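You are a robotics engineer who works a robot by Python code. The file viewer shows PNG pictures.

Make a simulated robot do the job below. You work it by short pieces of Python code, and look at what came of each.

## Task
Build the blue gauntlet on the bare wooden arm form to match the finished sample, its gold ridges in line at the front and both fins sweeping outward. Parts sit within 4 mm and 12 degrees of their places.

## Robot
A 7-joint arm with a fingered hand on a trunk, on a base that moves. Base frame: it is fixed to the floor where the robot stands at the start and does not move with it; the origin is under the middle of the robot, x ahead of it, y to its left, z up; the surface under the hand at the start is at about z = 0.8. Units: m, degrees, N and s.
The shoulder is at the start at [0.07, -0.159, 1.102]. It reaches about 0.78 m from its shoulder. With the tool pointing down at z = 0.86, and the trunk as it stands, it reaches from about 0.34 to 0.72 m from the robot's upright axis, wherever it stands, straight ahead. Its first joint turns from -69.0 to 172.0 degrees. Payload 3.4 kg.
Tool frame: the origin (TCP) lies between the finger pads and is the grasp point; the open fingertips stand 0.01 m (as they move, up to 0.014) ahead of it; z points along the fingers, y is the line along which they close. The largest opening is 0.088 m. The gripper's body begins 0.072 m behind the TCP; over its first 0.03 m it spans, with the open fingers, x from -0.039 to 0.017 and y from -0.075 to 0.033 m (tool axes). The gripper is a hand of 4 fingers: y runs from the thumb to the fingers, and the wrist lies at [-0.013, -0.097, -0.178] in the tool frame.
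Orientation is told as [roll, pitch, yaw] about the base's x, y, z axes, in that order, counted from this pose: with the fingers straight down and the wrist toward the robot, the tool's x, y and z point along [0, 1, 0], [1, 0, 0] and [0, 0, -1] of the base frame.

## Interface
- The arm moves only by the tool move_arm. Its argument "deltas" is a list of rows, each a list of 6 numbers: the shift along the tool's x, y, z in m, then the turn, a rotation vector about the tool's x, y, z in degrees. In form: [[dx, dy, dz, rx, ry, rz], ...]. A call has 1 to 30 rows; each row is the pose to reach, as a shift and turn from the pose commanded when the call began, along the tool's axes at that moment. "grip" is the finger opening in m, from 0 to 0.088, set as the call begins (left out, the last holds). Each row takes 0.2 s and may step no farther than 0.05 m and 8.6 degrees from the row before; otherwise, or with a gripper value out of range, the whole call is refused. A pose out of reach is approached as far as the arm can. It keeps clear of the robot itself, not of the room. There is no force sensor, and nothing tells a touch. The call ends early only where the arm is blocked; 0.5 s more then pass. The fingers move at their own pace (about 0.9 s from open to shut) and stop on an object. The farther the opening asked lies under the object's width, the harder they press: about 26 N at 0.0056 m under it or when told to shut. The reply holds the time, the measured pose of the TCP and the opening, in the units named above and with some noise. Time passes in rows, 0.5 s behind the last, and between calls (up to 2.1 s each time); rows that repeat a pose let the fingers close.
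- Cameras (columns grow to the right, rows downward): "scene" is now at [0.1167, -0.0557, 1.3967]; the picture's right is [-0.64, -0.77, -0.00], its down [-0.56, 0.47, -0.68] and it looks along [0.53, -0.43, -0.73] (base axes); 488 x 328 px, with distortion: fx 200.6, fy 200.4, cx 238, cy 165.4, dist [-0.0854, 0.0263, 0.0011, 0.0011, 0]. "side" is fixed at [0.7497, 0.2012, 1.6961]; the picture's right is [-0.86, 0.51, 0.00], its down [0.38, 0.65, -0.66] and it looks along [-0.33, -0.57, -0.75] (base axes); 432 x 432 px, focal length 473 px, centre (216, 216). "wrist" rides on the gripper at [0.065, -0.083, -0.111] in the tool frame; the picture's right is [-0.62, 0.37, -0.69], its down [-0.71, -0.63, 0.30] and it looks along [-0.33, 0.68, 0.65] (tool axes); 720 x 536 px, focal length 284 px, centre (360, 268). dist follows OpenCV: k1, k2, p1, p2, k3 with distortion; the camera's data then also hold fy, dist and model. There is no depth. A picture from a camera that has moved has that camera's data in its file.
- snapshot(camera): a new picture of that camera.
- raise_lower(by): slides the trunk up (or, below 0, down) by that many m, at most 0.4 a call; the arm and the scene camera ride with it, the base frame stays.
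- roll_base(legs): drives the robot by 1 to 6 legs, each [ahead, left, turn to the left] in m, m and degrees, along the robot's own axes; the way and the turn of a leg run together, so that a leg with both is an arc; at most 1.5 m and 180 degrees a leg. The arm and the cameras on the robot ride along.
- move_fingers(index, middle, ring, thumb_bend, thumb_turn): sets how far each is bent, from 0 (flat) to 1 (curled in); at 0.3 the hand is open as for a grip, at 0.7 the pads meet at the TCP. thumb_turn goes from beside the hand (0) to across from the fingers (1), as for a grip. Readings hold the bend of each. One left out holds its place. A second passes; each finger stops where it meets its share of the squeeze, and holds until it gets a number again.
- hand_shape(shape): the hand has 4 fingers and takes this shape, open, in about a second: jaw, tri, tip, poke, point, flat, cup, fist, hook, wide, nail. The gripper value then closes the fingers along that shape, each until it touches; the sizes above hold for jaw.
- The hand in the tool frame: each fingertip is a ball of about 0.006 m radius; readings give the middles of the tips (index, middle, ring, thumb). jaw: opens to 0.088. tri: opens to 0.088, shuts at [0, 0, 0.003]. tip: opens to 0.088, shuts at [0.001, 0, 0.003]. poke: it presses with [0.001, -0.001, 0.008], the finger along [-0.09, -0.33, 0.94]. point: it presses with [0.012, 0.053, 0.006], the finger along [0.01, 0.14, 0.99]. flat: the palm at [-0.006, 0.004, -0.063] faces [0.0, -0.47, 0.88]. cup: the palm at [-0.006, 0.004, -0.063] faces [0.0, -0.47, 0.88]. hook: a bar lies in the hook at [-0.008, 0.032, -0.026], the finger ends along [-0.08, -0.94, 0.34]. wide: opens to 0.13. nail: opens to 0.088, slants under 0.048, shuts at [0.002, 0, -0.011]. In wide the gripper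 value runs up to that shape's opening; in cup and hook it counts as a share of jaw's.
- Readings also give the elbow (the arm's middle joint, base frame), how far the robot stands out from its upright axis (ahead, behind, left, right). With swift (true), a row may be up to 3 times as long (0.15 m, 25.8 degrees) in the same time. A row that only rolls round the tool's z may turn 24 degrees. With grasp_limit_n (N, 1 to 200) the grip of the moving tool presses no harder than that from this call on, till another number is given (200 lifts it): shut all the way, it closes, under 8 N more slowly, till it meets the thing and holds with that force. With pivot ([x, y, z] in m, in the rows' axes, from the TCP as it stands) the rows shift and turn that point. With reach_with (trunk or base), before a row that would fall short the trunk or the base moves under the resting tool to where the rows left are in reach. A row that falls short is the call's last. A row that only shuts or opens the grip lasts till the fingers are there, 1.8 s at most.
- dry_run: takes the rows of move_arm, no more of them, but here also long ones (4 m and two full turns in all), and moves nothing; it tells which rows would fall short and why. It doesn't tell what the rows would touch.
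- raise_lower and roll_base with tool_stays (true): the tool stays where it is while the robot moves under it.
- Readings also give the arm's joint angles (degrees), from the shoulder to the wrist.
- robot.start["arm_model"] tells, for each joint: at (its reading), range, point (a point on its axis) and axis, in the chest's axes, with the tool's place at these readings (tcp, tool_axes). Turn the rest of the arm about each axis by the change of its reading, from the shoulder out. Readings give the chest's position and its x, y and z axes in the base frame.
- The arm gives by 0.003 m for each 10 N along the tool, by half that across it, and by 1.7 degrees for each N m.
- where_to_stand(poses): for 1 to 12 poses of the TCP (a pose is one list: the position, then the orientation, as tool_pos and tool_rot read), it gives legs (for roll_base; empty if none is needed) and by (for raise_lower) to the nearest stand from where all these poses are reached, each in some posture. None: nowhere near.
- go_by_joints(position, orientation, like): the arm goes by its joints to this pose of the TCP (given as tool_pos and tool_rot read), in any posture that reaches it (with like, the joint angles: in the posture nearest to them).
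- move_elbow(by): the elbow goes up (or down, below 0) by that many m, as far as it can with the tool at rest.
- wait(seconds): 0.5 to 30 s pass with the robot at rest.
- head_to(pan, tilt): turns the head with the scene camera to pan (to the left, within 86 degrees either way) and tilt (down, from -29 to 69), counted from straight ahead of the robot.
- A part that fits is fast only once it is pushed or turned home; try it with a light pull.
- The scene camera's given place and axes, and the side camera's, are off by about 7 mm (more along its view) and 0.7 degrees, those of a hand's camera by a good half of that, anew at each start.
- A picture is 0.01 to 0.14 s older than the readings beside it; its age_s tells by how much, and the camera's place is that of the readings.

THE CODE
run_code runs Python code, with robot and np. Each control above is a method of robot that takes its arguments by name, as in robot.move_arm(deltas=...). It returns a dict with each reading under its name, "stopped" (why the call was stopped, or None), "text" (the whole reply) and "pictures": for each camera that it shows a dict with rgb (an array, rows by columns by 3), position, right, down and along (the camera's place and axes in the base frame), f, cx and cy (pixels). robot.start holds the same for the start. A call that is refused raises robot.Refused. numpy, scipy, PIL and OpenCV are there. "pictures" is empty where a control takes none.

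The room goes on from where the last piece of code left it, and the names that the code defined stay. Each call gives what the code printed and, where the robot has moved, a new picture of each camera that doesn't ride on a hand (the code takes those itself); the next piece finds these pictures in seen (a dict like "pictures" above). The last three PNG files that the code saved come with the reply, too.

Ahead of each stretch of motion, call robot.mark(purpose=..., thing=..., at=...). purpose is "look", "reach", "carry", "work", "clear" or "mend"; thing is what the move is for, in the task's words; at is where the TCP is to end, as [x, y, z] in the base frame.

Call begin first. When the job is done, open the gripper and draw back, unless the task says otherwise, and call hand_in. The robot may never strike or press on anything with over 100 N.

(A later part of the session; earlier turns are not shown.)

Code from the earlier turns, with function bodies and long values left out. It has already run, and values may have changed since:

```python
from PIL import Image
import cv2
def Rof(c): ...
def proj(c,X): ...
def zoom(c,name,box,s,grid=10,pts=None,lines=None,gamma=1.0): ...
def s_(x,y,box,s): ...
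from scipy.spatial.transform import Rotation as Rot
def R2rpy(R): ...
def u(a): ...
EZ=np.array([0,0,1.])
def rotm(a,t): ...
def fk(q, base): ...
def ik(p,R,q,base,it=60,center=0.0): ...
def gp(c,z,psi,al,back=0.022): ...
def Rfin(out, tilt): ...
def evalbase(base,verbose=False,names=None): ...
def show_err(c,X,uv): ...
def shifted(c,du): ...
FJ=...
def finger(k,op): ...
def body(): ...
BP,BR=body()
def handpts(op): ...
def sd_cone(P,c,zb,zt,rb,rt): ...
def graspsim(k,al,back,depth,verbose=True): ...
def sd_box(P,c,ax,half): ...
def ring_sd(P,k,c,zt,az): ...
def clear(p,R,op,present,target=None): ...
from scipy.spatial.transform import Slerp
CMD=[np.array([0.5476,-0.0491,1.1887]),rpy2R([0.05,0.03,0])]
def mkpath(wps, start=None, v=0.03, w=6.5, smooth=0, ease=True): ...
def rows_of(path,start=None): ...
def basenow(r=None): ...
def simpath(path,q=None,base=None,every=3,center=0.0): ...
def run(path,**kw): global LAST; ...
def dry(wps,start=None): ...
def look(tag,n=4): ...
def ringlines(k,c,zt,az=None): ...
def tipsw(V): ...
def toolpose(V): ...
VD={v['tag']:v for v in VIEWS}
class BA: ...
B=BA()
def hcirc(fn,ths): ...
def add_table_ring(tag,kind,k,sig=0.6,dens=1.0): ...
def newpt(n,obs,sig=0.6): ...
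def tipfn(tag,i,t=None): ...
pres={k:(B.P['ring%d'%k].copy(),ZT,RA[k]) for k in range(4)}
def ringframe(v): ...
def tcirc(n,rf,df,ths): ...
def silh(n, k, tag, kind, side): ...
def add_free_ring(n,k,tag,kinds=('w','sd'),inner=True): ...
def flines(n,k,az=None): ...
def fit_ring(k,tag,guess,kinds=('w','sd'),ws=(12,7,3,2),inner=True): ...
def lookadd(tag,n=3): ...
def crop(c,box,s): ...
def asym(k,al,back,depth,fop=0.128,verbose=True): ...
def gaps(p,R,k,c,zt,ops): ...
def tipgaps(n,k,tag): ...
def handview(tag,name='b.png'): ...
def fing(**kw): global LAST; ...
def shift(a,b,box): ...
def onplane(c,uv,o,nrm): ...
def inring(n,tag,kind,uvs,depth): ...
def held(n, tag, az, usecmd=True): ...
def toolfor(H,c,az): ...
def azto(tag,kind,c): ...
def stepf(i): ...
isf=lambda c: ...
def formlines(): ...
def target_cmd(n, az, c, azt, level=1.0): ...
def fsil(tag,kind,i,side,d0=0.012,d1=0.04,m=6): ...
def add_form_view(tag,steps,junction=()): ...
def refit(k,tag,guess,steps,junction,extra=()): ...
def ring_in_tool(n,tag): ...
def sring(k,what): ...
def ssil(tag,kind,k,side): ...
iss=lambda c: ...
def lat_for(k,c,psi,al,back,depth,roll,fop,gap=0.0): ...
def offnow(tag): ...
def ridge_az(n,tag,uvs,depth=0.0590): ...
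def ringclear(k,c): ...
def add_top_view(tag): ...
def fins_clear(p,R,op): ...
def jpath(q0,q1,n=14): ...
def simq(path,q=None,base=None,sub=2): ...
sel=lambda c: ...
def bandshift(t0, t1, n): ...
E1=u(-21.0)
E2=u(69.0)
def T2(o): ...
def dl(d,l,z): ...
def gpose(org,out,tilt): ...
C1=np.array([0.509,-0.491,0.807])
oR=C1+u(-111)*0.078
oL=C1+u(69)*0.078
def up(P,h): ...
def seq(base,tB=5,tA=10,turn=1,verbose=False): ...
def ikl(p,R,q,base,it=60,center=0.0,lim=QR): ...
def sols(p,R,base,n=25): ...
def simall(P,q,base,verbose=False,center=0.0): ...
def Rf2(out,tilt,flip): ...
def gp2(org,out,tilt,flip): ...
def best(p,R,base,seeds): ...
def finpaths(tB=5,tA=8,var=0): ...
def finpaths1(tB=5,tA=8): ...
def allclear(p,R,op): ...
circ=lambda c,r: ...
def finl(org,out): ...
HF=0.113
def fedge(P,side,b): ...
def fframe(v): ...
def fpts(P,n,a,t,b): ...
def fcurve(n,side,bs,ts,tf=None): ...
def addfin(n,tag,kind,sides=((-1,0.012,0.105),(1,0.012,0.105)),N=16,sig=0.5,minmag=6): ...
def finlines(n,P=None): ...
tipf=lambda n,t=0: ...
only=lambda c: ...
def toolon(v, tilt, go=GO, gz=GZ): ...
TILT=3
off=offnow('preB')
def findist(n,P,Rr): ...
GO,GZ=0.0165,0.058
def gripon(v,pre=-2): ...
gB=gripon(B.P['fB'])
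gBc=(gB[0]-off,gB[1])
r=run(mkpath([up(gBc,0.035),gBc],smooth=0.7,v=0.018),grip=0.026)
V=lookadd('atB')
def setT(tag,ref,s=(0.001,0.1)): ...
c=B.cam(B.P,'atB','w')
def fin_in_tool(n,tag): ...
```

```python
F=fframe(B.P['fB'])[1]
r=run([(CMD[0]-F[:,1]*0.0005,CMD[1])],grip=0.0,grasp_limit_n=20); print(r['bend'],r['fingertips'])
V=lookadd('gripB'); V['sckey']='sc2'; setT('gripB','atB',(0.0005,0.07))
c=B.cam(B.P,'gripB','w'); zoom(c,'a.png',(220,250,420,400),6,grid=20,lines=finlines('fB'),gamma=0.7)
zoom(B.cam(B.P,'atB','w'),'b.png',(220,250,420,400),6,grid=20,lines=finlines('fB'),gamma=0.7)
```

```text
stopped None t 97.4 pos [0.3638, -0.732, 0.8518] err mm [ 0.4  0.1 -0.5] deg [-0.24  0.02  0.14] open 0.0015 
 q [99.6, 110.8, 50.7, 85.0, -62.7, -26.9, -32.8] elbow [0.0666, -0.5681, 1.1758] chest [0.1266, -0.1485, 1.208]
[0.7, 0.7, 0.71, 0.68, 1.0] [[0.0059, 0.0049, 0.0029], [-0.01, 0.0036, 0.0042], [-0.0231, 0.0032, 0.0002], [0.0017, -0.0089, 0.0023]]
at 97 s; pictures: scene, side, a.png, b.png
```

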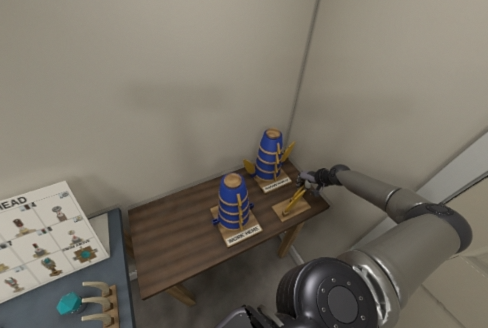

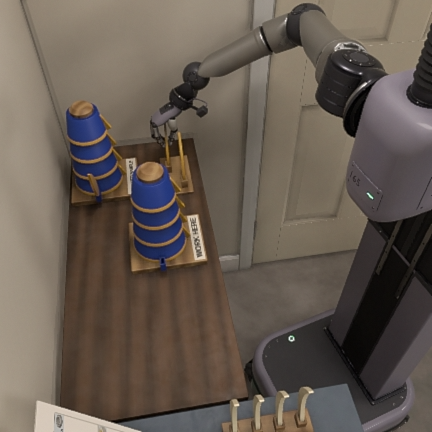

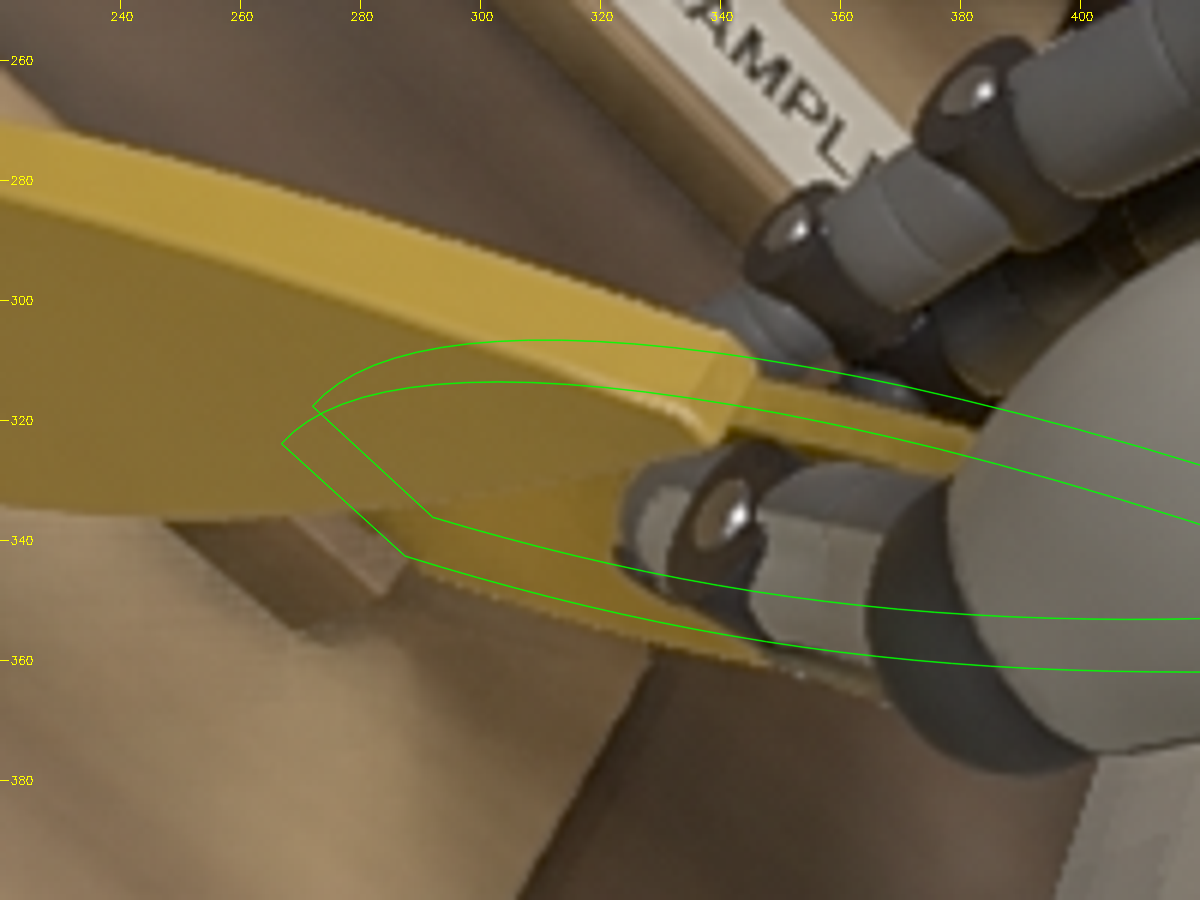

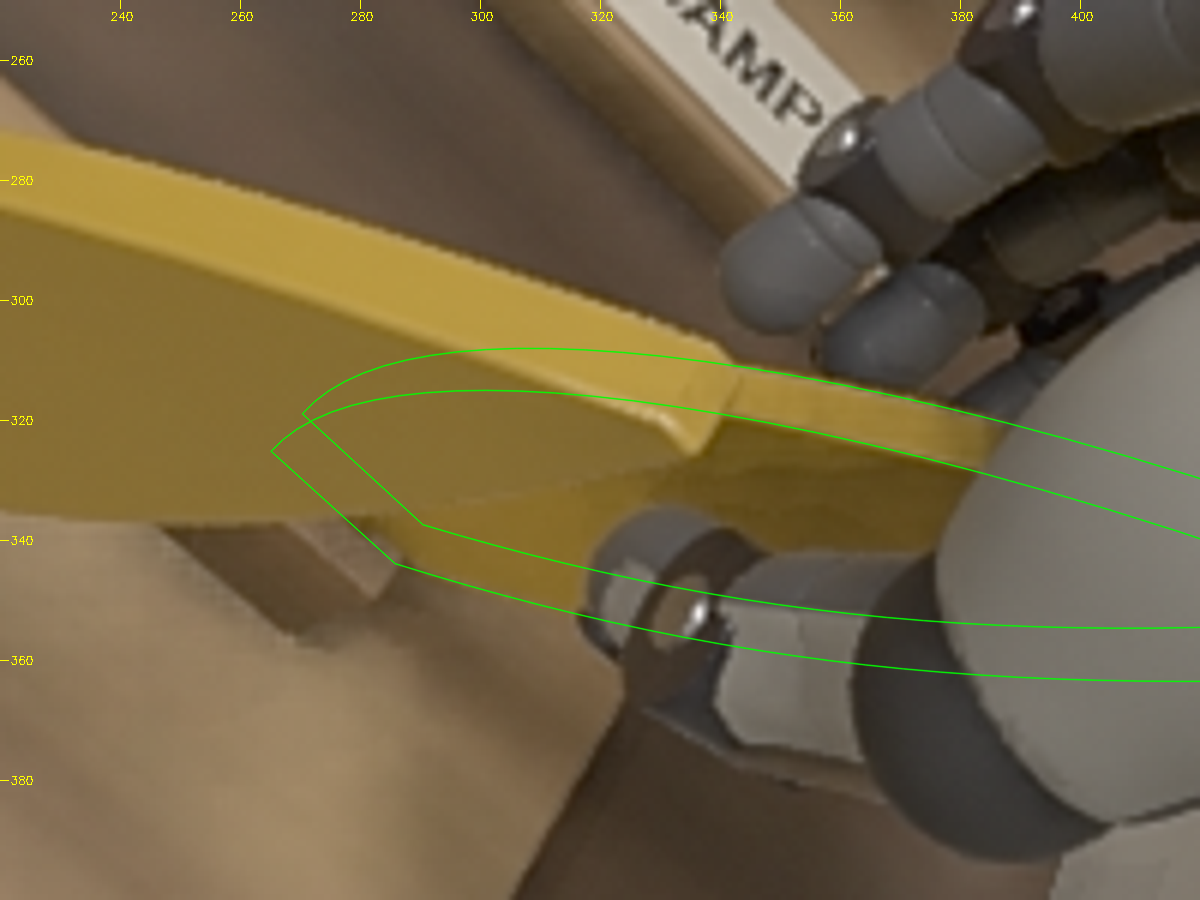

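```python
pg,Rg=CMD[0].copy(),CMD[1].copy()
hovR=up(gripon(np.r_[oR,-111,0,0]),0.035)
robot.mark(purpose="carry",thing="gold fin to the right socket",at=[float(a) for a in gripon(np.r_[oR,-111,0,0])[0]])
d=E1*0.0015
r=run([(pg+d+EZ*h,Rg) for h in(0.003,0.010,0.020,0.032,0.046,0.056)]); print(r['bend'],r['fingertips'])
V=lookadd('liftB'); V['sckey']='sc2'; setT('liftB','preB',(0.0007,0.07))
c=B.cam(B.P,'liftB','w'); zoom(c,'a.png',(90,240,420,420),4,grid=20,lines=finlines('fA'),gamma=0.7)
```

```text
stopped None t 99.2 pos [0.3638, -0.7316, 0.9081] err mm [-1.   1.1 -0.2] deg [-0.24  0.02  0.14] open 0.0 
 q [92.7, 115.0, 66.1, 91.0, -70.5, -34.9, -24.0] elbow [0.0466, -0.5605, 1.1941] chest [0.1263, -0.1485, 1.2081]
[0.68, 0.71, 0.72, 0.69, 1.0] [[0.001, 0.007, 0.0045], [-0.0102, 0.0005, 0.0032], [-0.0227, -0.0001, -0.0004], [0.0031, -0.0059, 0.0026]]
at 99 s; pictures: scene, side, a.png
```

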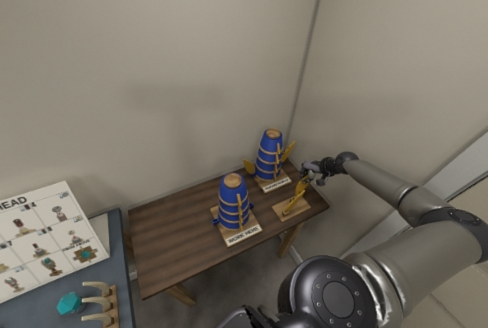

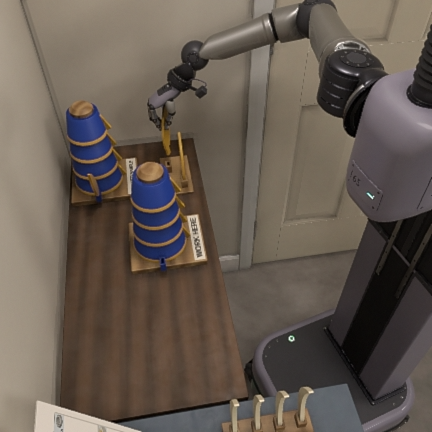

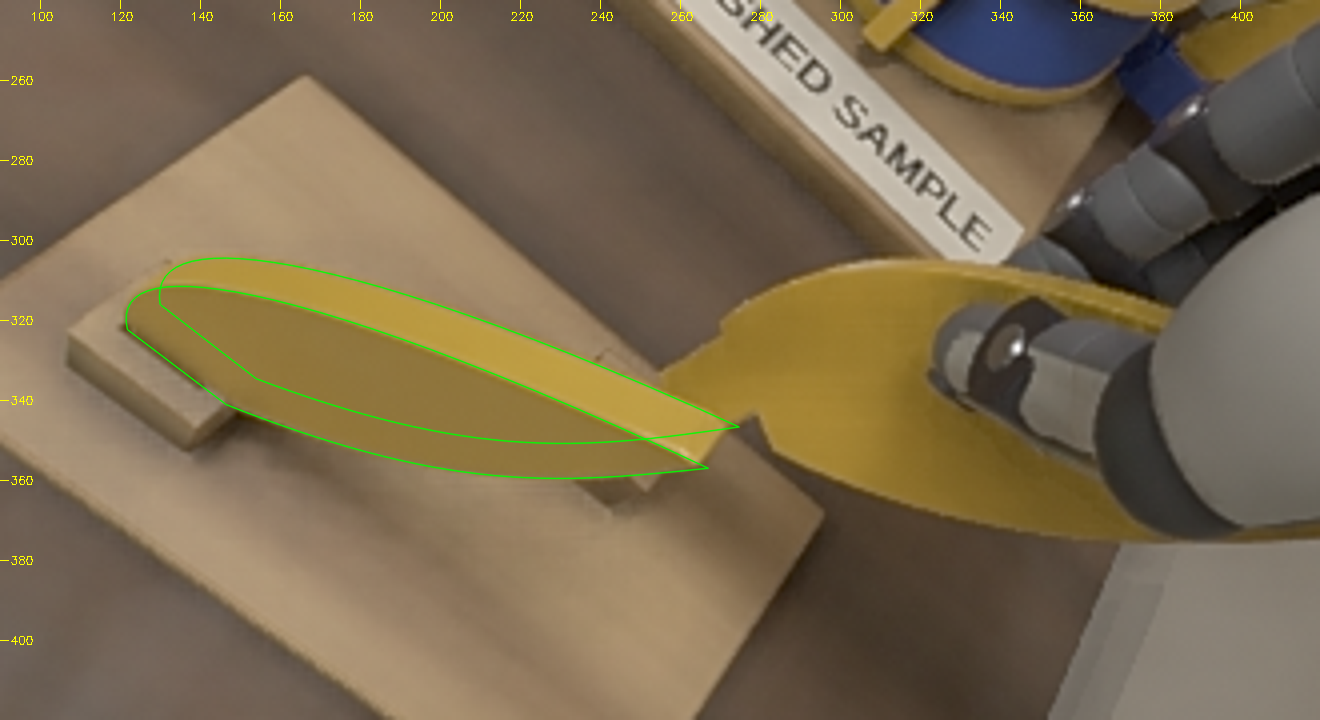

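```python
def fvec(o,F):
    az=np.degrees(np.arctan2(F[1,0],F[0,0]))
    for _ in range(6):
        rv=np.degrees(Rot.from_matrix(np.stack([u(az),u(az+90),EZ],1).T@F).as_rotvec()); az+=rv[2]
    return np.r_[o,az,rv[0],rv[1]]
def carry(n,tag0,tag1):
    p,R=B.tool(B.P,tag0); o,F=fframe(B.P[n]); p1,R1=B.tool(B.P,tag1); D=R1@R.T; return fvec(p1+D@(o-p),D@F)
v=carry('fB','atB','liftB'); p,R=B.tool(B.P,'liftB'); o,F=fframe(v); D=rotm(R[:,2],np.radians(28)); v=fvec(p+D@(o-p),D@F)
B.add('fB_lift',v,[0.004]*3+[8,6,6],force=True)
c=B.cam(B.P,'liftB','w'); zoom(c,'a.png',(240,280,440,400),6,grid=10,lines=finlines('fB_lift'),gamma=0.7)
zoom(B.cam(B.P,'liftB','sd'),'b.png',(140,90,200,180),11,grid=10,lines=finlines('fB_lift')+finlines('fA'),gamma=0.7)
zoom(B.cam(B.P,'liftB','sc'),'c.png',(270,150,340,225),12,grid=10,lines=finlines('fB_lift')+finlines('fA'),gamma=0.7)
```

```text
at 99 s; pictures: a.png, b.png, c.png
```

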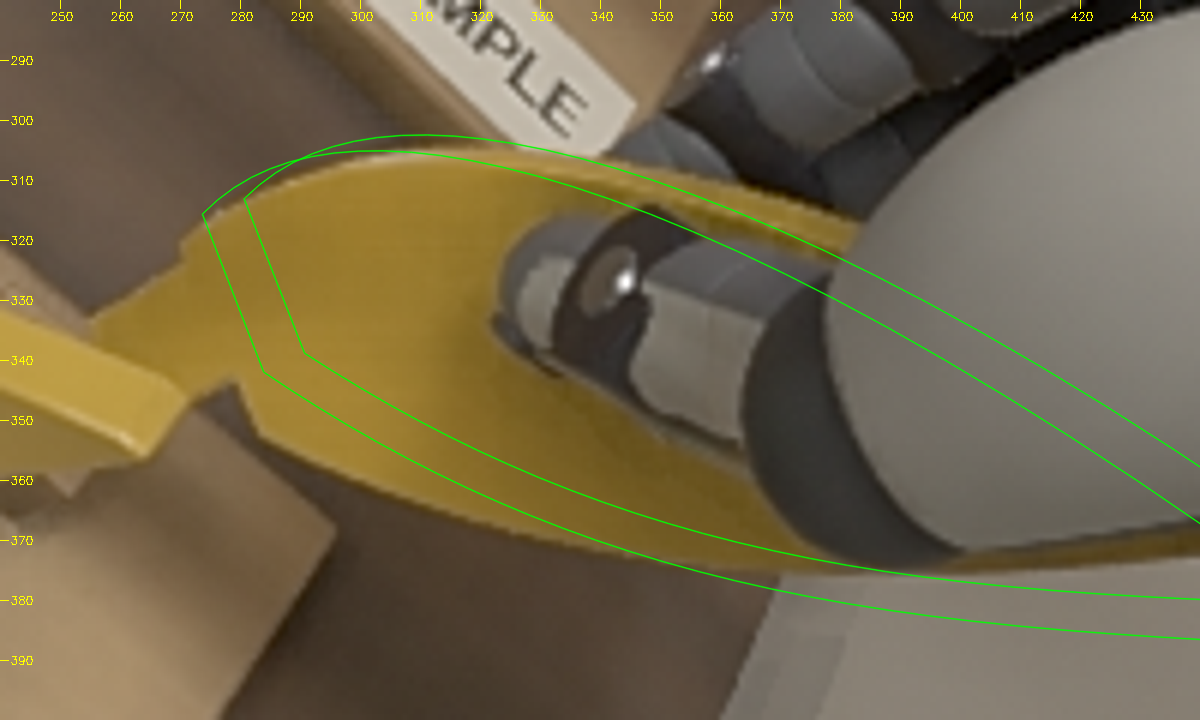

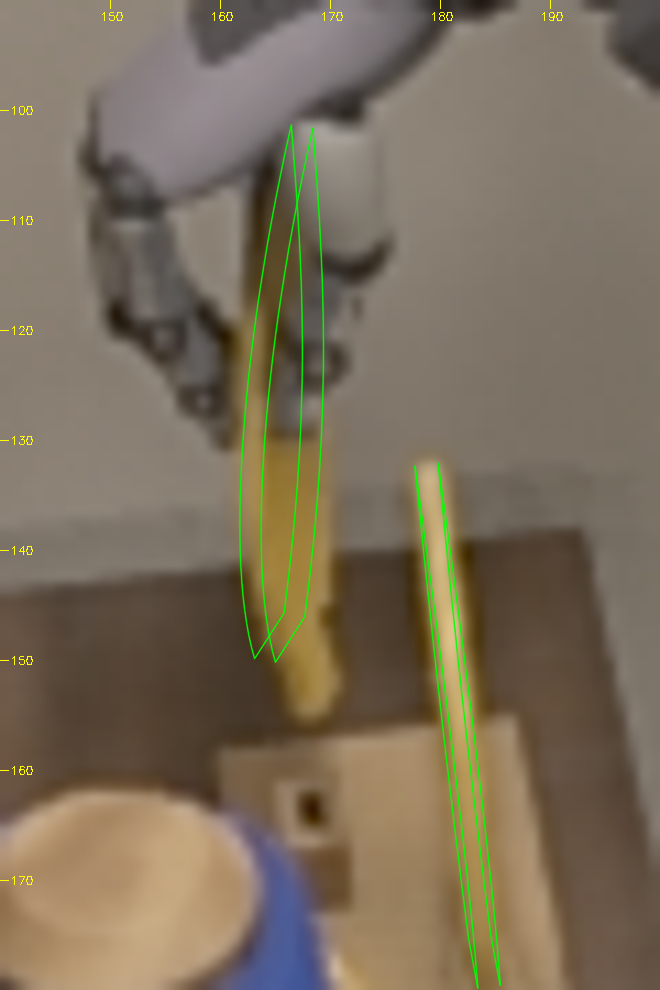

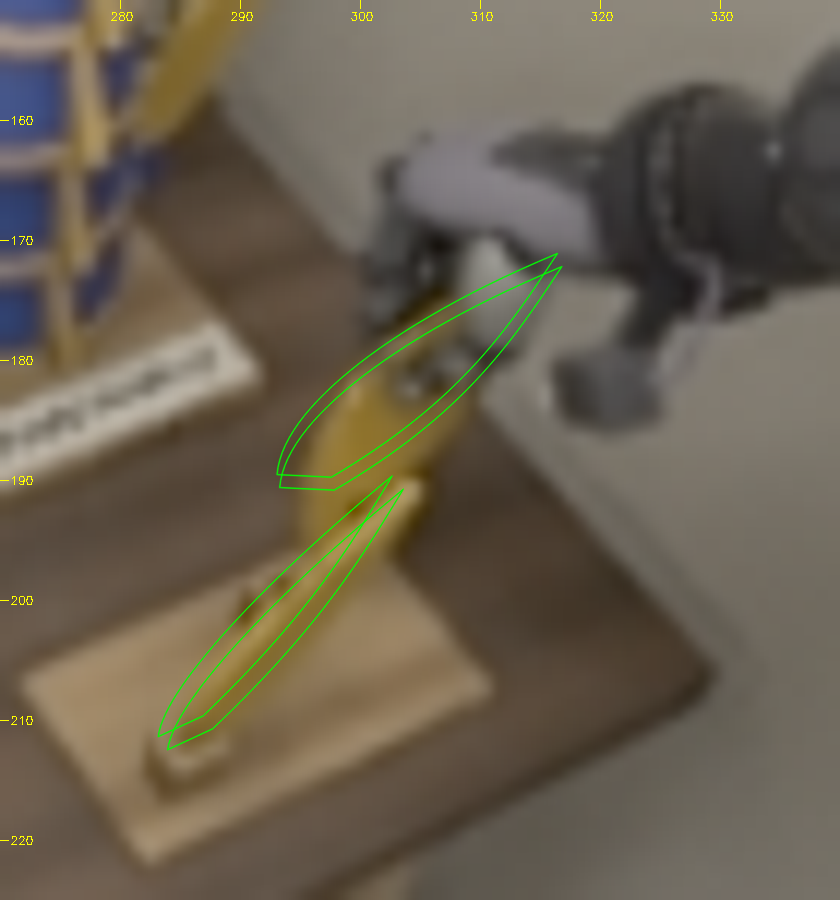

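```python
B.add('tang',[0.0,-0.0055,0.0075,0.020],[0.002,0.002,0.002,0.004],force=True)  # shoulder height, inner a, outer a, length
def tanglines(n):
    b0,a0,a1,L=B.P['tang']; h=B.P['fsh'][9]/2
    return [fpts(B.P,n,np.array([a0,a0,a1,a1]),t*h,np.array([b0,b0-L,b0-L,b0])) for t in(-1,1)]
def tcurve(n,side,bs,ts):
    def fn(P):
        b0,a0,a1,L=P['tang']; a=(a0 if side<0 else a1)+0*bs; t=ts*P['fsh'][9]/2
        return fpts(P,n,a,t,bs),fpts(P,n,a,t,bs+1e-3),fpts(P,n,a+side*1e-3,t,bs)
    return fn
def camloc(n,tag,kind):
    o,R=fframe(B.P[n]); return R.T@(B.cam(B.P,tag,kind)['position']-o)
def addtang(n,tag,kind,sides=((-1,-0.017,-0.004),(1,-0.017,-0.006)),N=6,sig=0.5):
    cl=camloc(n,tag,kind)
    for side,b0,b1 in sides:
        vis=side*(cl[0]-side*0.007)>0
        B.curve(tag,kind,tcurve(n,side,np.linspace(b0,b1,N),(-1 if vis else 1)*np.sign(cl[1])),'gold',-1,sig,6,name=n)
def corner(n,side,t): return lambda P:fpts(P,n,fedge(P,side,P['tang'][:1]),t*P['fsh'][9]/2,P['tang'][:1])[0]
n='fB_lift'; cl=camloc(n,'liftB','w'); print(cl); sN=np.sign(cl[1]); bx=(240,280)
B.curves=[c for c in B.curves if c['name']!=n]; B.pts=[c for c in B.pts if c['name']!=n]
B.point('liftB','w',corner(n,1,sN),s_(260,437,bx,6),0.7,n); B.point('liftB','w',corner(n,-1,sN),s_(180,245,bx,6),0.7,n)
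# rough start: lean the bottom toward the thumb
o,F=fframe(B.P[n]); D=rotm(F[:,0],np.radians(-7*np.sign(F[:,1]@E1))); v=fvec(p+D@(o-p),D@F); B.P[n]=v
addfin('fA','liftB','w',((-1,0.012,0.10),(1,0.012,0.095)))
on=lambda c:c['name']==n or (c['name']=='fA' and c['tag']=='liftB')
B.solve([n],lambda c:c['name']==n and 'uv' in c); print(B.P[n])
addfin(n,'liftB','w',((-1,0.004,0.048),(-1,0.064,0.080),(1,0.003,0.05)),N=14); addtang(n,'liftB','w',((-1,-0.016,-0.004),(1,-0.011,-0.006)))
addfin(n,'liftB','sd',((-1,0.0,0.04),(1,0.0,0.035)),N=8,sig=0.5,minmag=4)
for w in(7,4,2):
    B.search(w,lambda c:on(c) and c['kind']=='w'); B.search(2,lambda c:on(c) and c['kind']!='w'); print(B.solve([n,'TliftB','tang'],on,cov=True))
for k in[n,'TliftB','tang']: print(k,B.P[k],B.sd[k])
B.resid(B.P,on,detail=True); fin_in_tool(n,'liftB')
c=B.cam(B.P,'liftB','w'); zoom(c,'a.png',(240,280,440,400),6,grid=10,lines=finlines(n)+tanglines(n),gamma=0.7)
zoom(B.cam(B.P,'liftB','sd'),'b.png',(140,90,200,180),11,grid=10,lines=finlines(n)+tanglines(n)+finlines('fA'),gamma=0.7)
```

```text
[ 0.0055 -0.1042  0.1726]
[   0.3742   -0.7149    0.8511 -133.8666   -3.2359    0.3104]
(np.float64(15.32432891445139), 121)
(np.float64(18.64437655974314), 121)
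(np.float64(13.982013877612136), 121)
fB_lift [   0.3715   -0.7137    0.8509 -141.3483   -9.8696   -2.5821] [0.0003 0.0004 0.0008 0.8199 0.9474 0.5298]
TliftB [ 0.0032  0.0011  0.0007  0.0055 -0.226  -0.1904] [0.0001 0.0002 0.0005 0.0671 0.0598 0.0672]
tang [ 0.0034 -0.0047  0.0097  0.02  ] [0.0005 0.0003 0.0003 0.004 ]
liftB w fA n 16/16 med -0.01 mad 0.05
liftB w fA n 15/16 med -0.03 mad 0.06
liftB w fB_lift n 14/14 med -0.04 mad 0.20
liftB w fB_lift n 14/14 med -0.12 mad 0.13
liftB w fB_lift n 14/14 med -0.11 mad 0.12
liftB w fB_lift n 6/6 med 0.04 mad 0.14
liftB w fB_lift n 6/6 med -0.04 mad 0.43
liftB sd fB_lift n 8/8 med -0.17 mad 0.17
liftB sd fB_lift n 8/8 med 0.27 mad 0.27
liftB w fB_lift [-0.5 -0.3]
liftB w fB_lift [ 0.4 -0.1]
TCP in fin (out,thick,up) mm [15.9  0.6 58.2] hand rot about fin axes [ 8.65  5.57 32.6 ]
at 99 s; pictures: a.png, b.png
```

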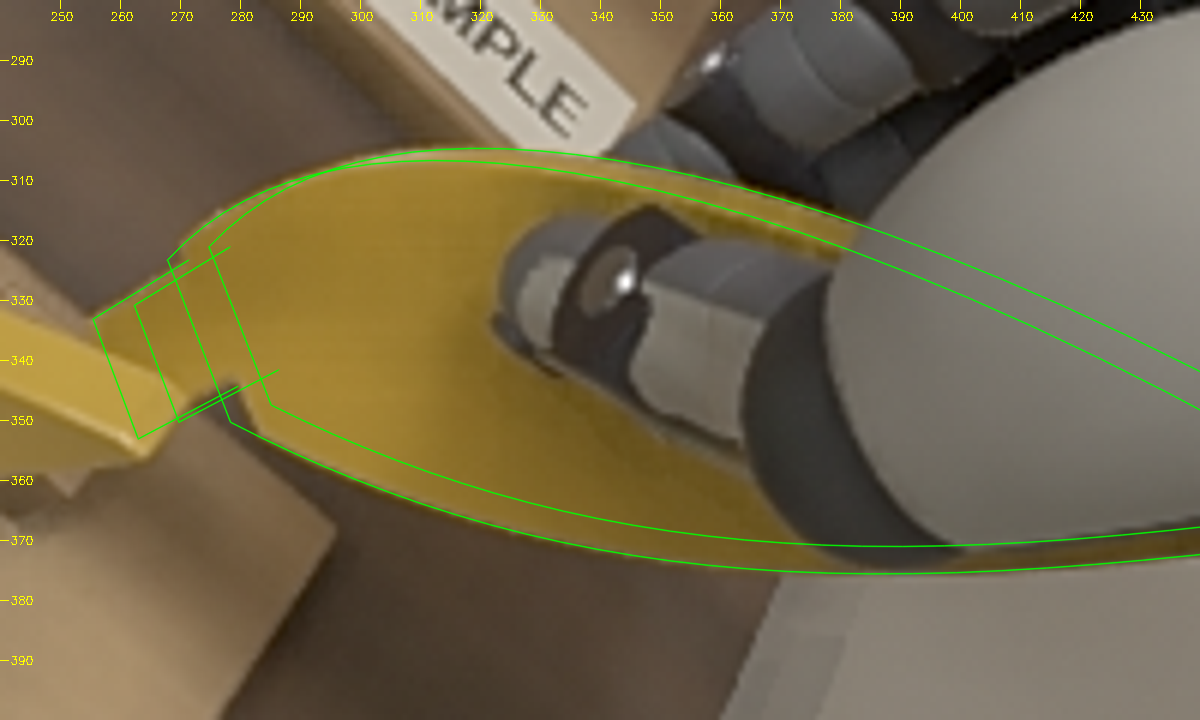

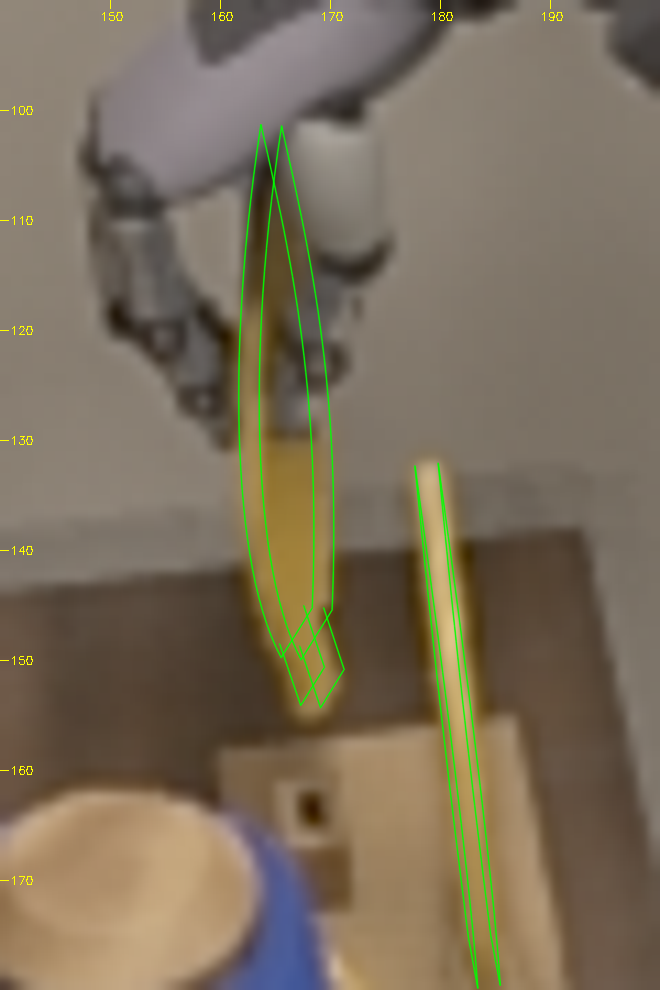

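```python
B.add('ssh',[0.0075,0.0036,0.0103,0.0062,0.022],[0.001]*4+[0.003],force=True)
B.add('sR',np.r_[oR,-111,0,0],[0.003]*3+[3,0.4,0.4],force=True); B.add('sL',np.r_[oL,69,0,0],[0.003]*3+[3,0.4,0.4],force=True)
def scurve(n,e,outer=False,rng_=(-0.75,0.75),N=None):
    # e: 0 outer end(+a),1 +t side,2 inner end(-a),3 -t side
    N=N or (4 if e in(0,2) else 8); s=np.linspace(*rng_,N)
    def fn(P):
        ha,ht=P['ssh'][2:4] if outer else P['ssh'][:2]; sg=1 if e<2 else -1
        if e in(0,2): return fpts(P,n,sg*ha,s*ht,0*s),fpts(P,n,sg*ha,s*ht+1e-3,0*s),fpts(P,n,sg*(ha+1e-3),s*ht,0*s)
        return fpts(P,n,s*ha,sg*ht,0*s),fpts(P,n,s*ha+1e-3,sg*ht,0*s),fpts(P,n,s*ha,sg*(ht+1e-3),0*s)
    return fn
def socklines(n):
    ha,ht,oa,ot,H=B.P['ssh']; sa=np.array([1,1,-1,-1,1]); st_=np.array([1,-1,-1,1,1])
    return [fpts(B.P,n,sa*ha,st_*ht,0*sa),fpts(B.P,n,sa*oa,st_*ot,0*sa)]
def addsock(n,tag,kind='w',edges=(0,1,2,3),rngs={},sig=0.4):
    for e in edges: B.curve(tag,kind,scurve(n,e,False,rngs.get(e,(-0.75,0.75))),'lum',1,sig,2.5,name=n)
ims=[]; 
def sockview(n,tag,kind='w',h=28,s=7,extra=[],gamma=0.55):
    c=B.cam(B.P,tag,kind); x,y=proj(c,B.P[n][:3])[0].astype(int); zoom(c,'tmp.png',(x-h,y-h,x+h,y+h),s,grid=0,lines=socklines(n)+extra,gamma=gamma); a=np.array(Image.open('tmp.png')).copy(); cv2.putText(a,tag,(4,14),0,0.5,(255,255,0),1); return a
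tags=['hovB','preB','liftB','atB','gripB','over2','seat4','low2']
for t in tags: print(t,proj(B.cam(B.P,t,'w'),oR)[0])
ims=[sockview('sR',t) for t in['hovB','preB','liftB','atB','over2','seat4']]
import os; os.remove('tmp.png')
Image.fromarray(np.vstack([np.hstack(ims[:3]),np.hstack(ims[3:])])).save('a.png')
```

```text
hovB [ 90.0434 173.3357]
preB [ 83.1305 131.8643]
liftB [106.5639 135.1827]
atB [107.7445  71.0691]
gripB [109.6572  69.8211]
over2 [466.2884 395.6764]
seat4 [461.5368 368.8757]
low2 [466.7088 357.3069]
at 99 s; pictures: a.png
```

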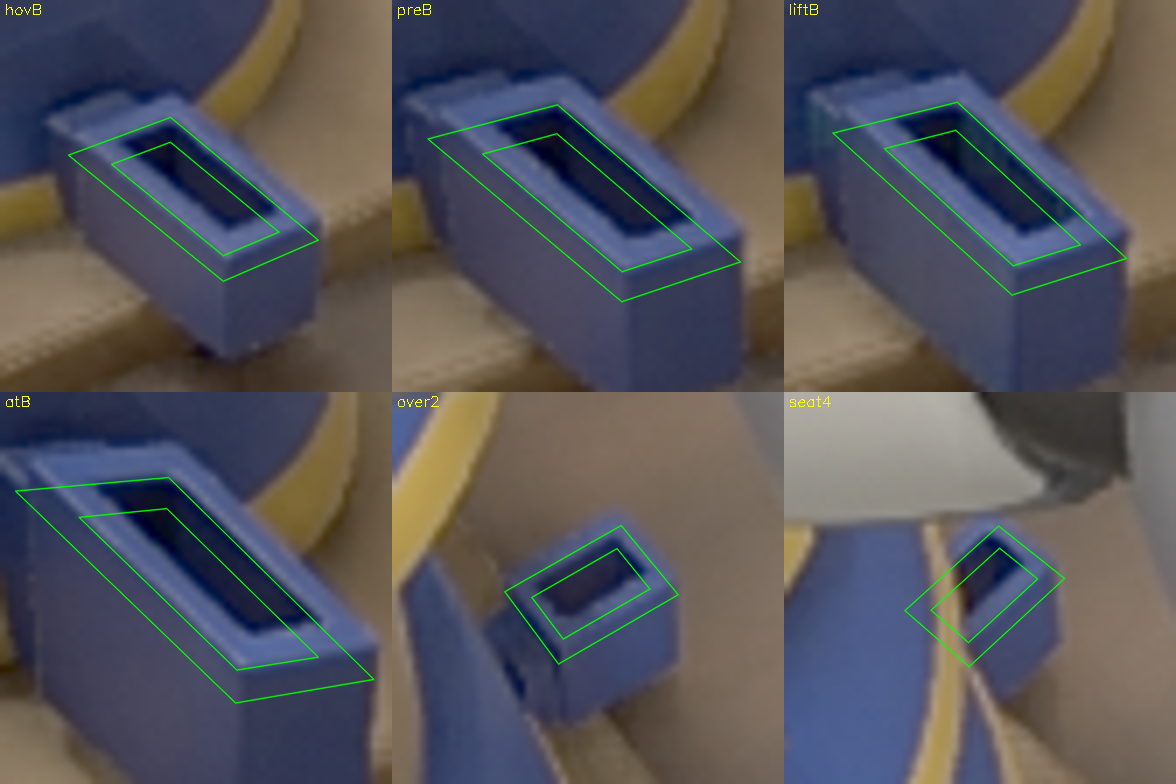

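```python
B.P['sR'][:3]+=E1*0.0023+EZ*0.0005
B.curves=[c for c in B.curves if c['name']!='sR']
for t in['hovB','preB','liftB','atB','over2']: addsock('sR',t)
onS=lambda c:c['name']=='sR'
for w in(2.5,2,1.5):
    B.search(w,onS); print(B.solve(['sR','ssh'],onS,cov=True))
print(B.P['sR'],B.sd['sR'],B.P['ssh'])
on=lambda c:c['name'] in('sR','fA','fB','fS','fB_lift')
for w in(1.5,):
    B.search(w,onS); print(B.solve(['sR','ssh','fA','fB','fS','fB_lift','tang','fsh','ThovB','TpreB','TatB','TliftB','Tover2'],on,cov=True))
for k in['sR','ssh','fA','fB_lift','tang','fsh','ThovB','TpreB','TatB','TliftB','Tover2']: print(k,B.P[k],B.sd[k])
B.resid(B.P,onS,detail=True)
ims=[sockview('sR',t) for t in['hovB','preB','liftB','atB','over2','seat4']]; os.remove('tmp.png')
Image.fromarray(np.vstack([np.hstack(ims[:3]),np.hstack(ims[3:])])).save('a.png')
d=B.P['sR'][:3]-C1; print('radius',np.hypot(*d[:2]),'az',np.degrees(np.arctan2(d[1],d[0])))
```

```text
(np.float64(38.11491989669338), 114)
(np.float64(41.9199319257586), 131)
(np.float64(36.88626938422458), 131)
[   0.4819   -0.5639    0.8104 -111.0709   -0.0337    0.0077] [0.0001 0.0001 0.0002 0.6397 0.3945 0.3796] [0.0075 0.0034 0.0103 0.0062 0.022 ]
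(np.float64(95.99702713071785), 832)
sR [   0.482    -0.5638    0.8103 -110.9565   -0.0505    0.0399] [0.0004 0.0003 0.0006 0.5818 0.3925 0.3723]
ssh [0.0075 0.0034 0.0103 0.0062 0.022 ] [0.0001 0.     0.001  0.001  0.003 ]
fA [   0.3629   -0.6409    0.7955 -110.8016   -0.0271    2.2503] [0.0002 0.0005 0.0004 0.1709 0.1372 0.2965]
fB_lift [   0.3716   -0.7141    0.8508 -140.6883   -9.5642   -2.5423] [0.0005 0.0005 0.0009 0.8916 1.1091 0.6422]
tang [ 0.003  -0.0049  0.0095  0.02  ] [0.0007 0.0005 0.0005 0.004 ]
fsh [-0.0062  0.0059  0.0006 -0.002   0.0129  0.043  -0.0047 -0.0003  0.0543  0.0055] [0.0004 0.0005 0.0007 0.0007 0.0008 0.0004 0.0007 0.0006 0.0004 0.0001]
ThovB [ 0.0021  0.0018 -0.0003  0.0435 -0.19   -0.1659] [0.0002 0.0004 0.0005 0.0937 0.0781 0.0557]
TpreB [ 0.003   0.0014  0.0013  0.0015 -0.1816 -0.1846] [0.0001 0.0003 0.0004 0.0812 0.0649 0.0511]
TatB [ 0.0027  0.0017  0.0016  0.0381 -0.2086 -0.2069] [0.0002 0.0003 0.0004 0.0893 0.0734 0.0572]
TliftB [ 0.0031  0.0011  0.0008 -0.0001 -0.2142 -0.198 ] [0.0002 0.0003 0.0004 0.0661 0.0586 0.0528]
Tover2 [ 0.001  -0.0003  0.0005 -0.0359 -0.0627  0.0283] [0.0004 0.0004 0.0005 0.0669 0.0663 0.0691]
hovB w sR n 4/4 med 0.06 mad 0.10
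hovB w sR n 8/8 med -0.02 mad 0.10
hovB w sR n 4/4 med 0.02 mad 0.03
hovB w sR n 8/8 med -0.08 mad 0.08
preB w sR n 4/4 med -0.08 mad 0.14
preB w sR n 8/8 med -0.06 mad 0.06
preB w sR n 4/4 med 0.03 mad 0.05
preB w sR n 8/8 med 0.02 mad 0.05
liftB w sR n 4/4 med -0.02 mad 0.06
liftB w sR n 8/8 med 0.00 mad 0.14
liftB w sR n 4/4 med 0.03 mad 0.09
liftB w sR n 8/8 med 0.00 mad 0.08
atB w sR n 4/4 med -0.01 mad 0.11
atB w sR n 8/8 med 0.06 mad 0.06
atB w sR n 4/4 med -0.00 mad 0.02
atB w sR n 8/8 med -0.02 mad 0.05
over2 w sR n 4/4 med 0.04 mad 0.13
over2 w sR n 8/8 med 0.03 mad 0.06
over2 w sR n 4/4 med 0.05 mad 0.10
over2 w sR n 8/8 med -0.07 mad 0.12
radius 0.07764229366789496 az -110.34379659074357
at 99 s; pictures: a.png
```

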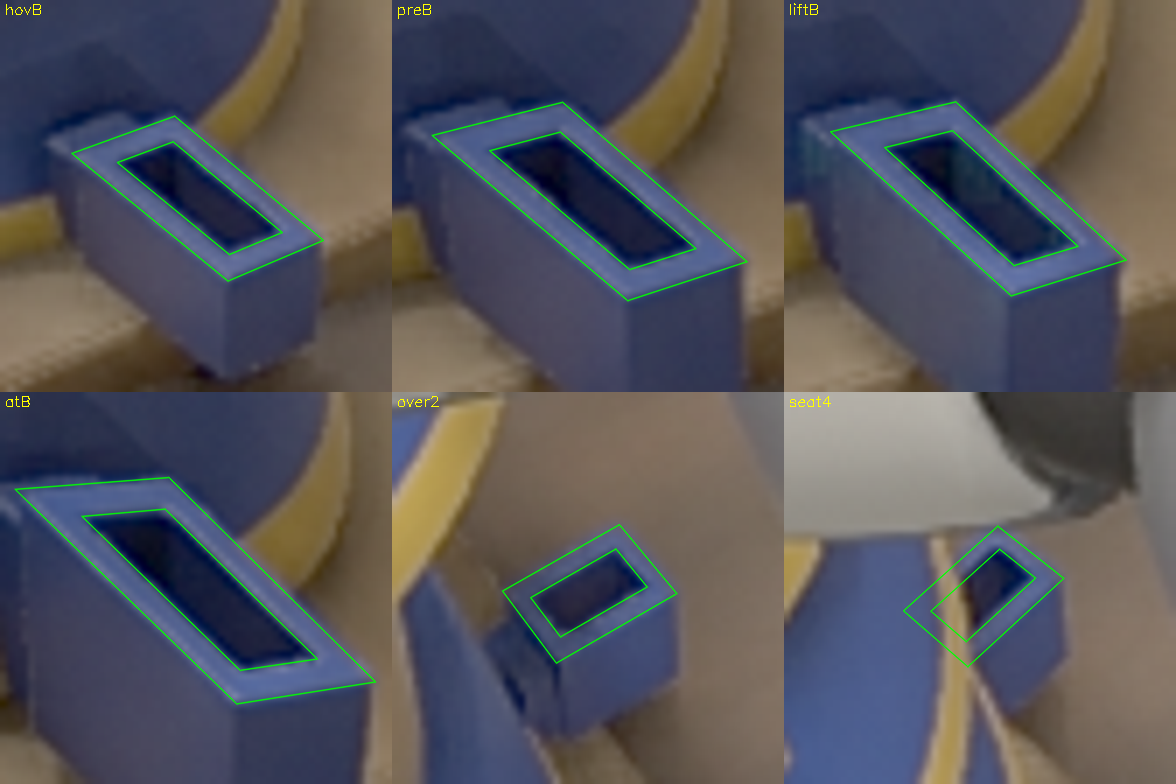

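```python
def tool_for_fin(n,tag,o,F):
    p,R=B.tool(B.P,tag); o0,F0=fframe(B.P[n]); D=F@F0.T; return o+D@(p-o0),D@R
def fin_target(s,gap):
    # gap: height of the tang's end over the socket's top
    o,F=fframe(np.r_[B.P[s][:4],0,0]); b0,a0,a1,L=B.P['tang']; return o-F[:,0]*(a0+a1)/2+EZ*(gap-(b0-L)),F
def cmd_for(pT,RT_,tag):
    p,R=B.tool(B.P,tag); pc,Rc=VD[tag]['cmd']; return pT-(p-pc),RT_@R.T@Rc if False else (Rc@R.T)@RT_
tg=cmd_for(*tool_for_fin('fB_lift','liftB',*fin_target('sR',0.014)),'liftB'); print(tg[0],R2rpy(tg[1]))
Rm=Slerp([0,1],Rot.from_matrix([CMD[1],tg[1]]))(0.45).as_matrix()
path=mkpath([(CMD[0]+E1*0.035+E2*0.06+EZ*0.004,Rm),tg],smooth=1.2,v=0.024,w=5); print(len(path)); simpath(path,every=2)
o0,F0=fframe(B.P['fB_lift']); pT,RT_=B.tool(B.P,'liftB')
bs=np.linspace(-0.02,0.11,20); FL=np.vstack([np.c_[np.where(bs<0,s*0.007+0.002,fedge(B.P,s,np.clip(bs,0,1))),0*bs,bs] for s in(-1,1)]); FT=(o0+FL@F0.T-pT)@RT_
for p,R in path:
    P,Rr=handpts(0.006); print(np.round(p,3),'hand-A',findist('fA',P@R.T+p,Rr)[0],'fin-A',findist('fA',FT@R.T+p+offnow('liftB'),0.003)[0],'fin z',round((FT@R.T+p)[:,2].min(),3),clear(p,R,0.006,pres))
print(clear(*up(tg,-0.035),0.03,pres))
```

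```text
[ 0.4746 -0.579   0.8991] [ 3.3833 -9.3288 10.8905]
10
0 [ 0.373 -0.726  0.909] [ 94. 114.  65.  91. -69. -35. -26.] err 0.000 marg 32 elbow [ 0.05 -0.57  1.19] wrist [ 0.27 -0.73  1.08]
2 [ 0.406 -0.699  0.911] [ 97. 112.  63.  93. -66. -34. -32.] err 0.000 marg 35 elbow [ 0.06 -0.57  1.19] wrist [ 0.3  -0.71  1.08]
4 [ 0.431 -0.665  0.909] [ 98. 110.  60.  97. -65. -32. -36.] err 0.000 marg 37 elbow [ 0.07 -0.57  1.18] wrist [ 0.32 -0.69  1.08]
6 [ 0.451 -0.627  0.905] [ 98. 108.  58. 101. -66. -28. -37.] err 0.000 marg 39 elbow [ 0.08 -0.58  1.18] wrist [ 0.33 -0.66  1.07]
8 [ 0.47  -0.589  0.9  ] [ 99. 105.  55. 105. -66. -25. -39.] err 0.000 marg 39 elbow [ 0.09 -0.58  1.19] wrist [ 0.35 -0.63  1.06]
9 [ 0.475 -0.579  0.899] [ 99. 104.  55. 106. -67. -24. -39.] err 0.000 marg 38 elbow [ 0.1  -0.58  1.19] wrist [ 0.36 -0.63  1.06]
[ 0.373 -0.726  0.909] hand-A 23.3 fin-A 33.2 fin z 0.831 {}
[ 0.39  -0.713  0.91 ] hand-A 27.2 fin-A 37.9 fin z 0.832 {}
[ 0.406 -0.699  0.911] hand-A 37.9 fin-A 47.1 fin z 0.833 {}
[ 0.42  -0.683  0.911] hand-A 50.0 fin-A 56.3 fin z 0.833 {}
[ 0.431 -0.665  0.909] hand-A 60.8 fin-A 63.8 fin z 0.831 {}
[ 0.441 -0.646  0.907] hand-A 71.4 fin-A 71.9 fin z 0.829 {}
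[ 0.451 -0.627  0.905] hand-A 83.3 fin-A 82.7 fin z 0.827 {}
[ 0.46  -0.608  0.903] hand-A 96.4 fin-A 95.7 fin z 0.824 {}
[ 0.47  -0.589  0.9  ] hand-A 104.8 fin-A 110.3 fin z 0.822 {'ring2': 39, 'ring3': 34, 'ring4': 36}
[ 0.475 -0.579  0.899] hand-A 109.6 fin-A 118.2 fin z 0.821 {'ring2': 28, 'ring3': 24, 'ring4': 25, 'form': 35}
{'ring1': 22, 'ring2': 17, 'ring3': 17, 'ring4': 26, 'form': 29}
at 99 s; pictures: none, as the robot has not moved
```

```python
r=run(path); print(r['bend'],r['fingertips'])
V=lookadd('hovR'); V['sckey']='sc2'; setT('hovR','liftB',(0.0015,0.12))
B.add('fB_hov',carry('fB_lift','liftB','hovR'),[0.003]*3+[5,5,5],force=True)
c=B.cam(B.P,'hovR','w'); zoom(c,'a.png',(210,280,410,400),6,grid=10,lines=finlines('fB_hov')+tanglines('fB_hov')+socklines('sR'),gamma=0.65)
Image.fromarray(np.clip(V['w']['rgb'],0,255).astype(np.uint8)).save('b.png')
```

```text
stopped None t 101.9 pos [0.4756, -0.5787, 0.8999] err mm [1.  0.3 0.8] deg [ 0.13 -0.05  0.13] open 0.0009 
 q [98.1, 104.2, 55.6, 106.1, -66.3, -23.6, -39.2] elbow [0.0939, -0.5816, 1.1847] chest [0.1266, -0.1484, 1.2081]
[0.71, 0.71, 0.72, 0.67, 1.0] [[0.0018, 0.0026, 0.0019], [-0.0062, 0.0027, 0.0019], [-0.0227, -0.0001, -0.0004], [-0.0009, -0.0101, 0.0026]]
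at 102 s; pictures: scene, side, a.png, b.png
```

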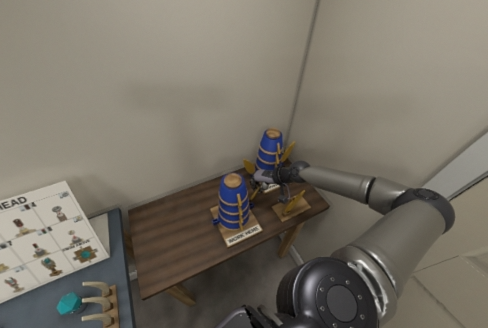

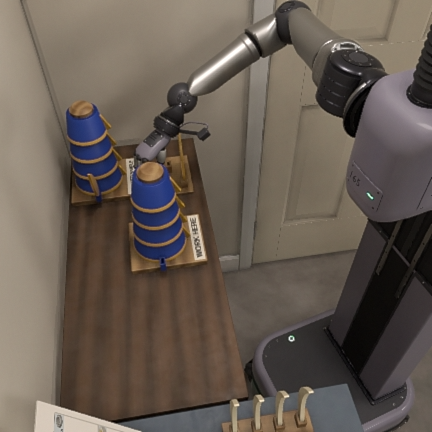

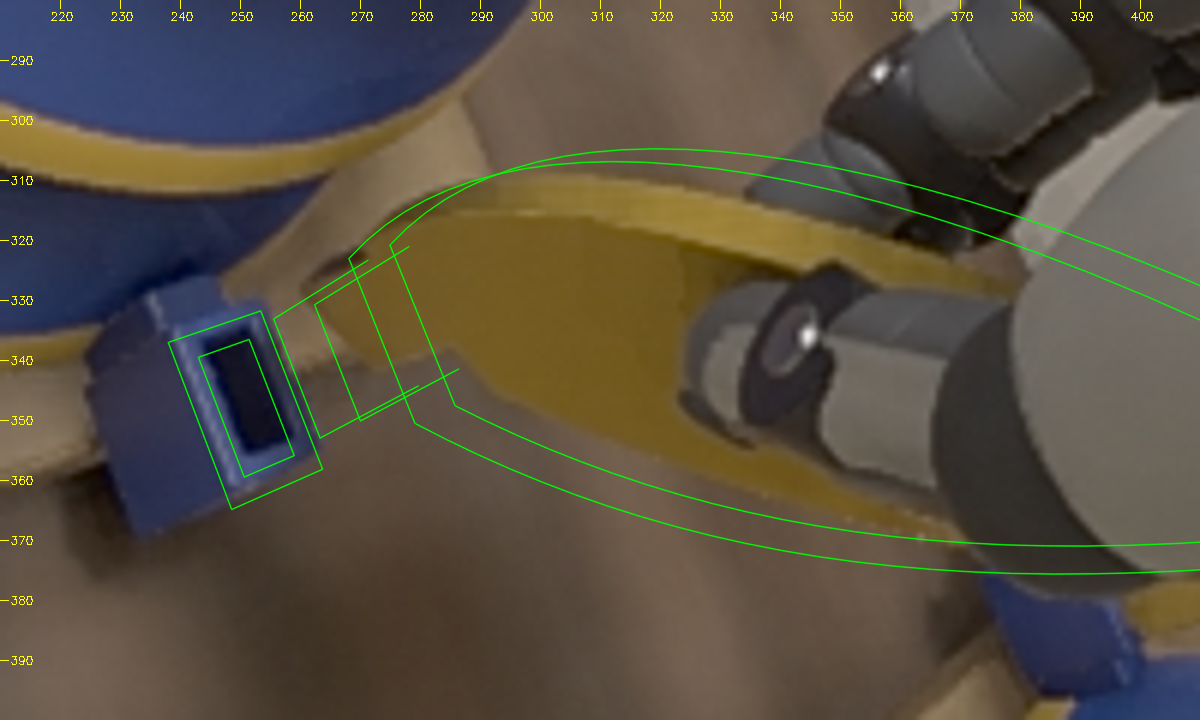

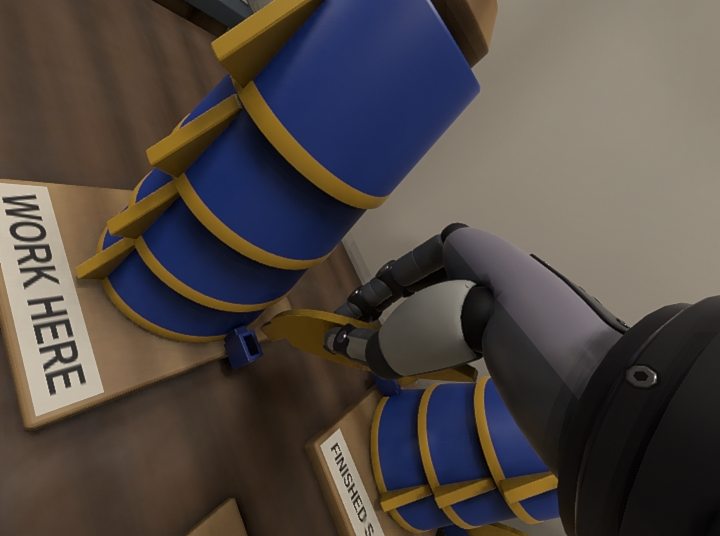

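```python
def bcurve(n,ts):
    def fn(P):
        b0,a0,a1,L=P['tang']; a=a0+(a1-a0)*np.linspace(0.15,0.85,6); t=ts*P['fsh'][9]/2; b=b0-L+0*a
        return fpts(P,n,a,t,b),fpts(P,n,a+1e-3,t,b),fpts(P,n,a,t,b-1e-3)
    return fn
def tcorner(n,side,t): return lambda P:fpts(P,n,np.array([P['tang'][1 if side<0 else 2]]),t*P['fsh'][9]/2,np.array([P['tang'][0]-P['tang'][3]]))[0]
def icurve(n,bs,ts):   # crease between the near face and the inner edge face
    return fcurve(n,-1,bs,ts*np.ones(len(bs)))
zoom(c,'a.png',(225,300,325,375),12,grid=5,gamma=0.6)
zoom(B.cam(B.P,'hovR','sc'),'b.png',(235,160,305,225),12,grid=10,lines=finlines('fB_hov')+socklines('sR'),gamma=0.7)
zoom(c,'c.png',(330,300,500,400),7,grid=10,gamma=0.6)
```

```text
at 102 s; pictures: a.png, b.png, c.png
```

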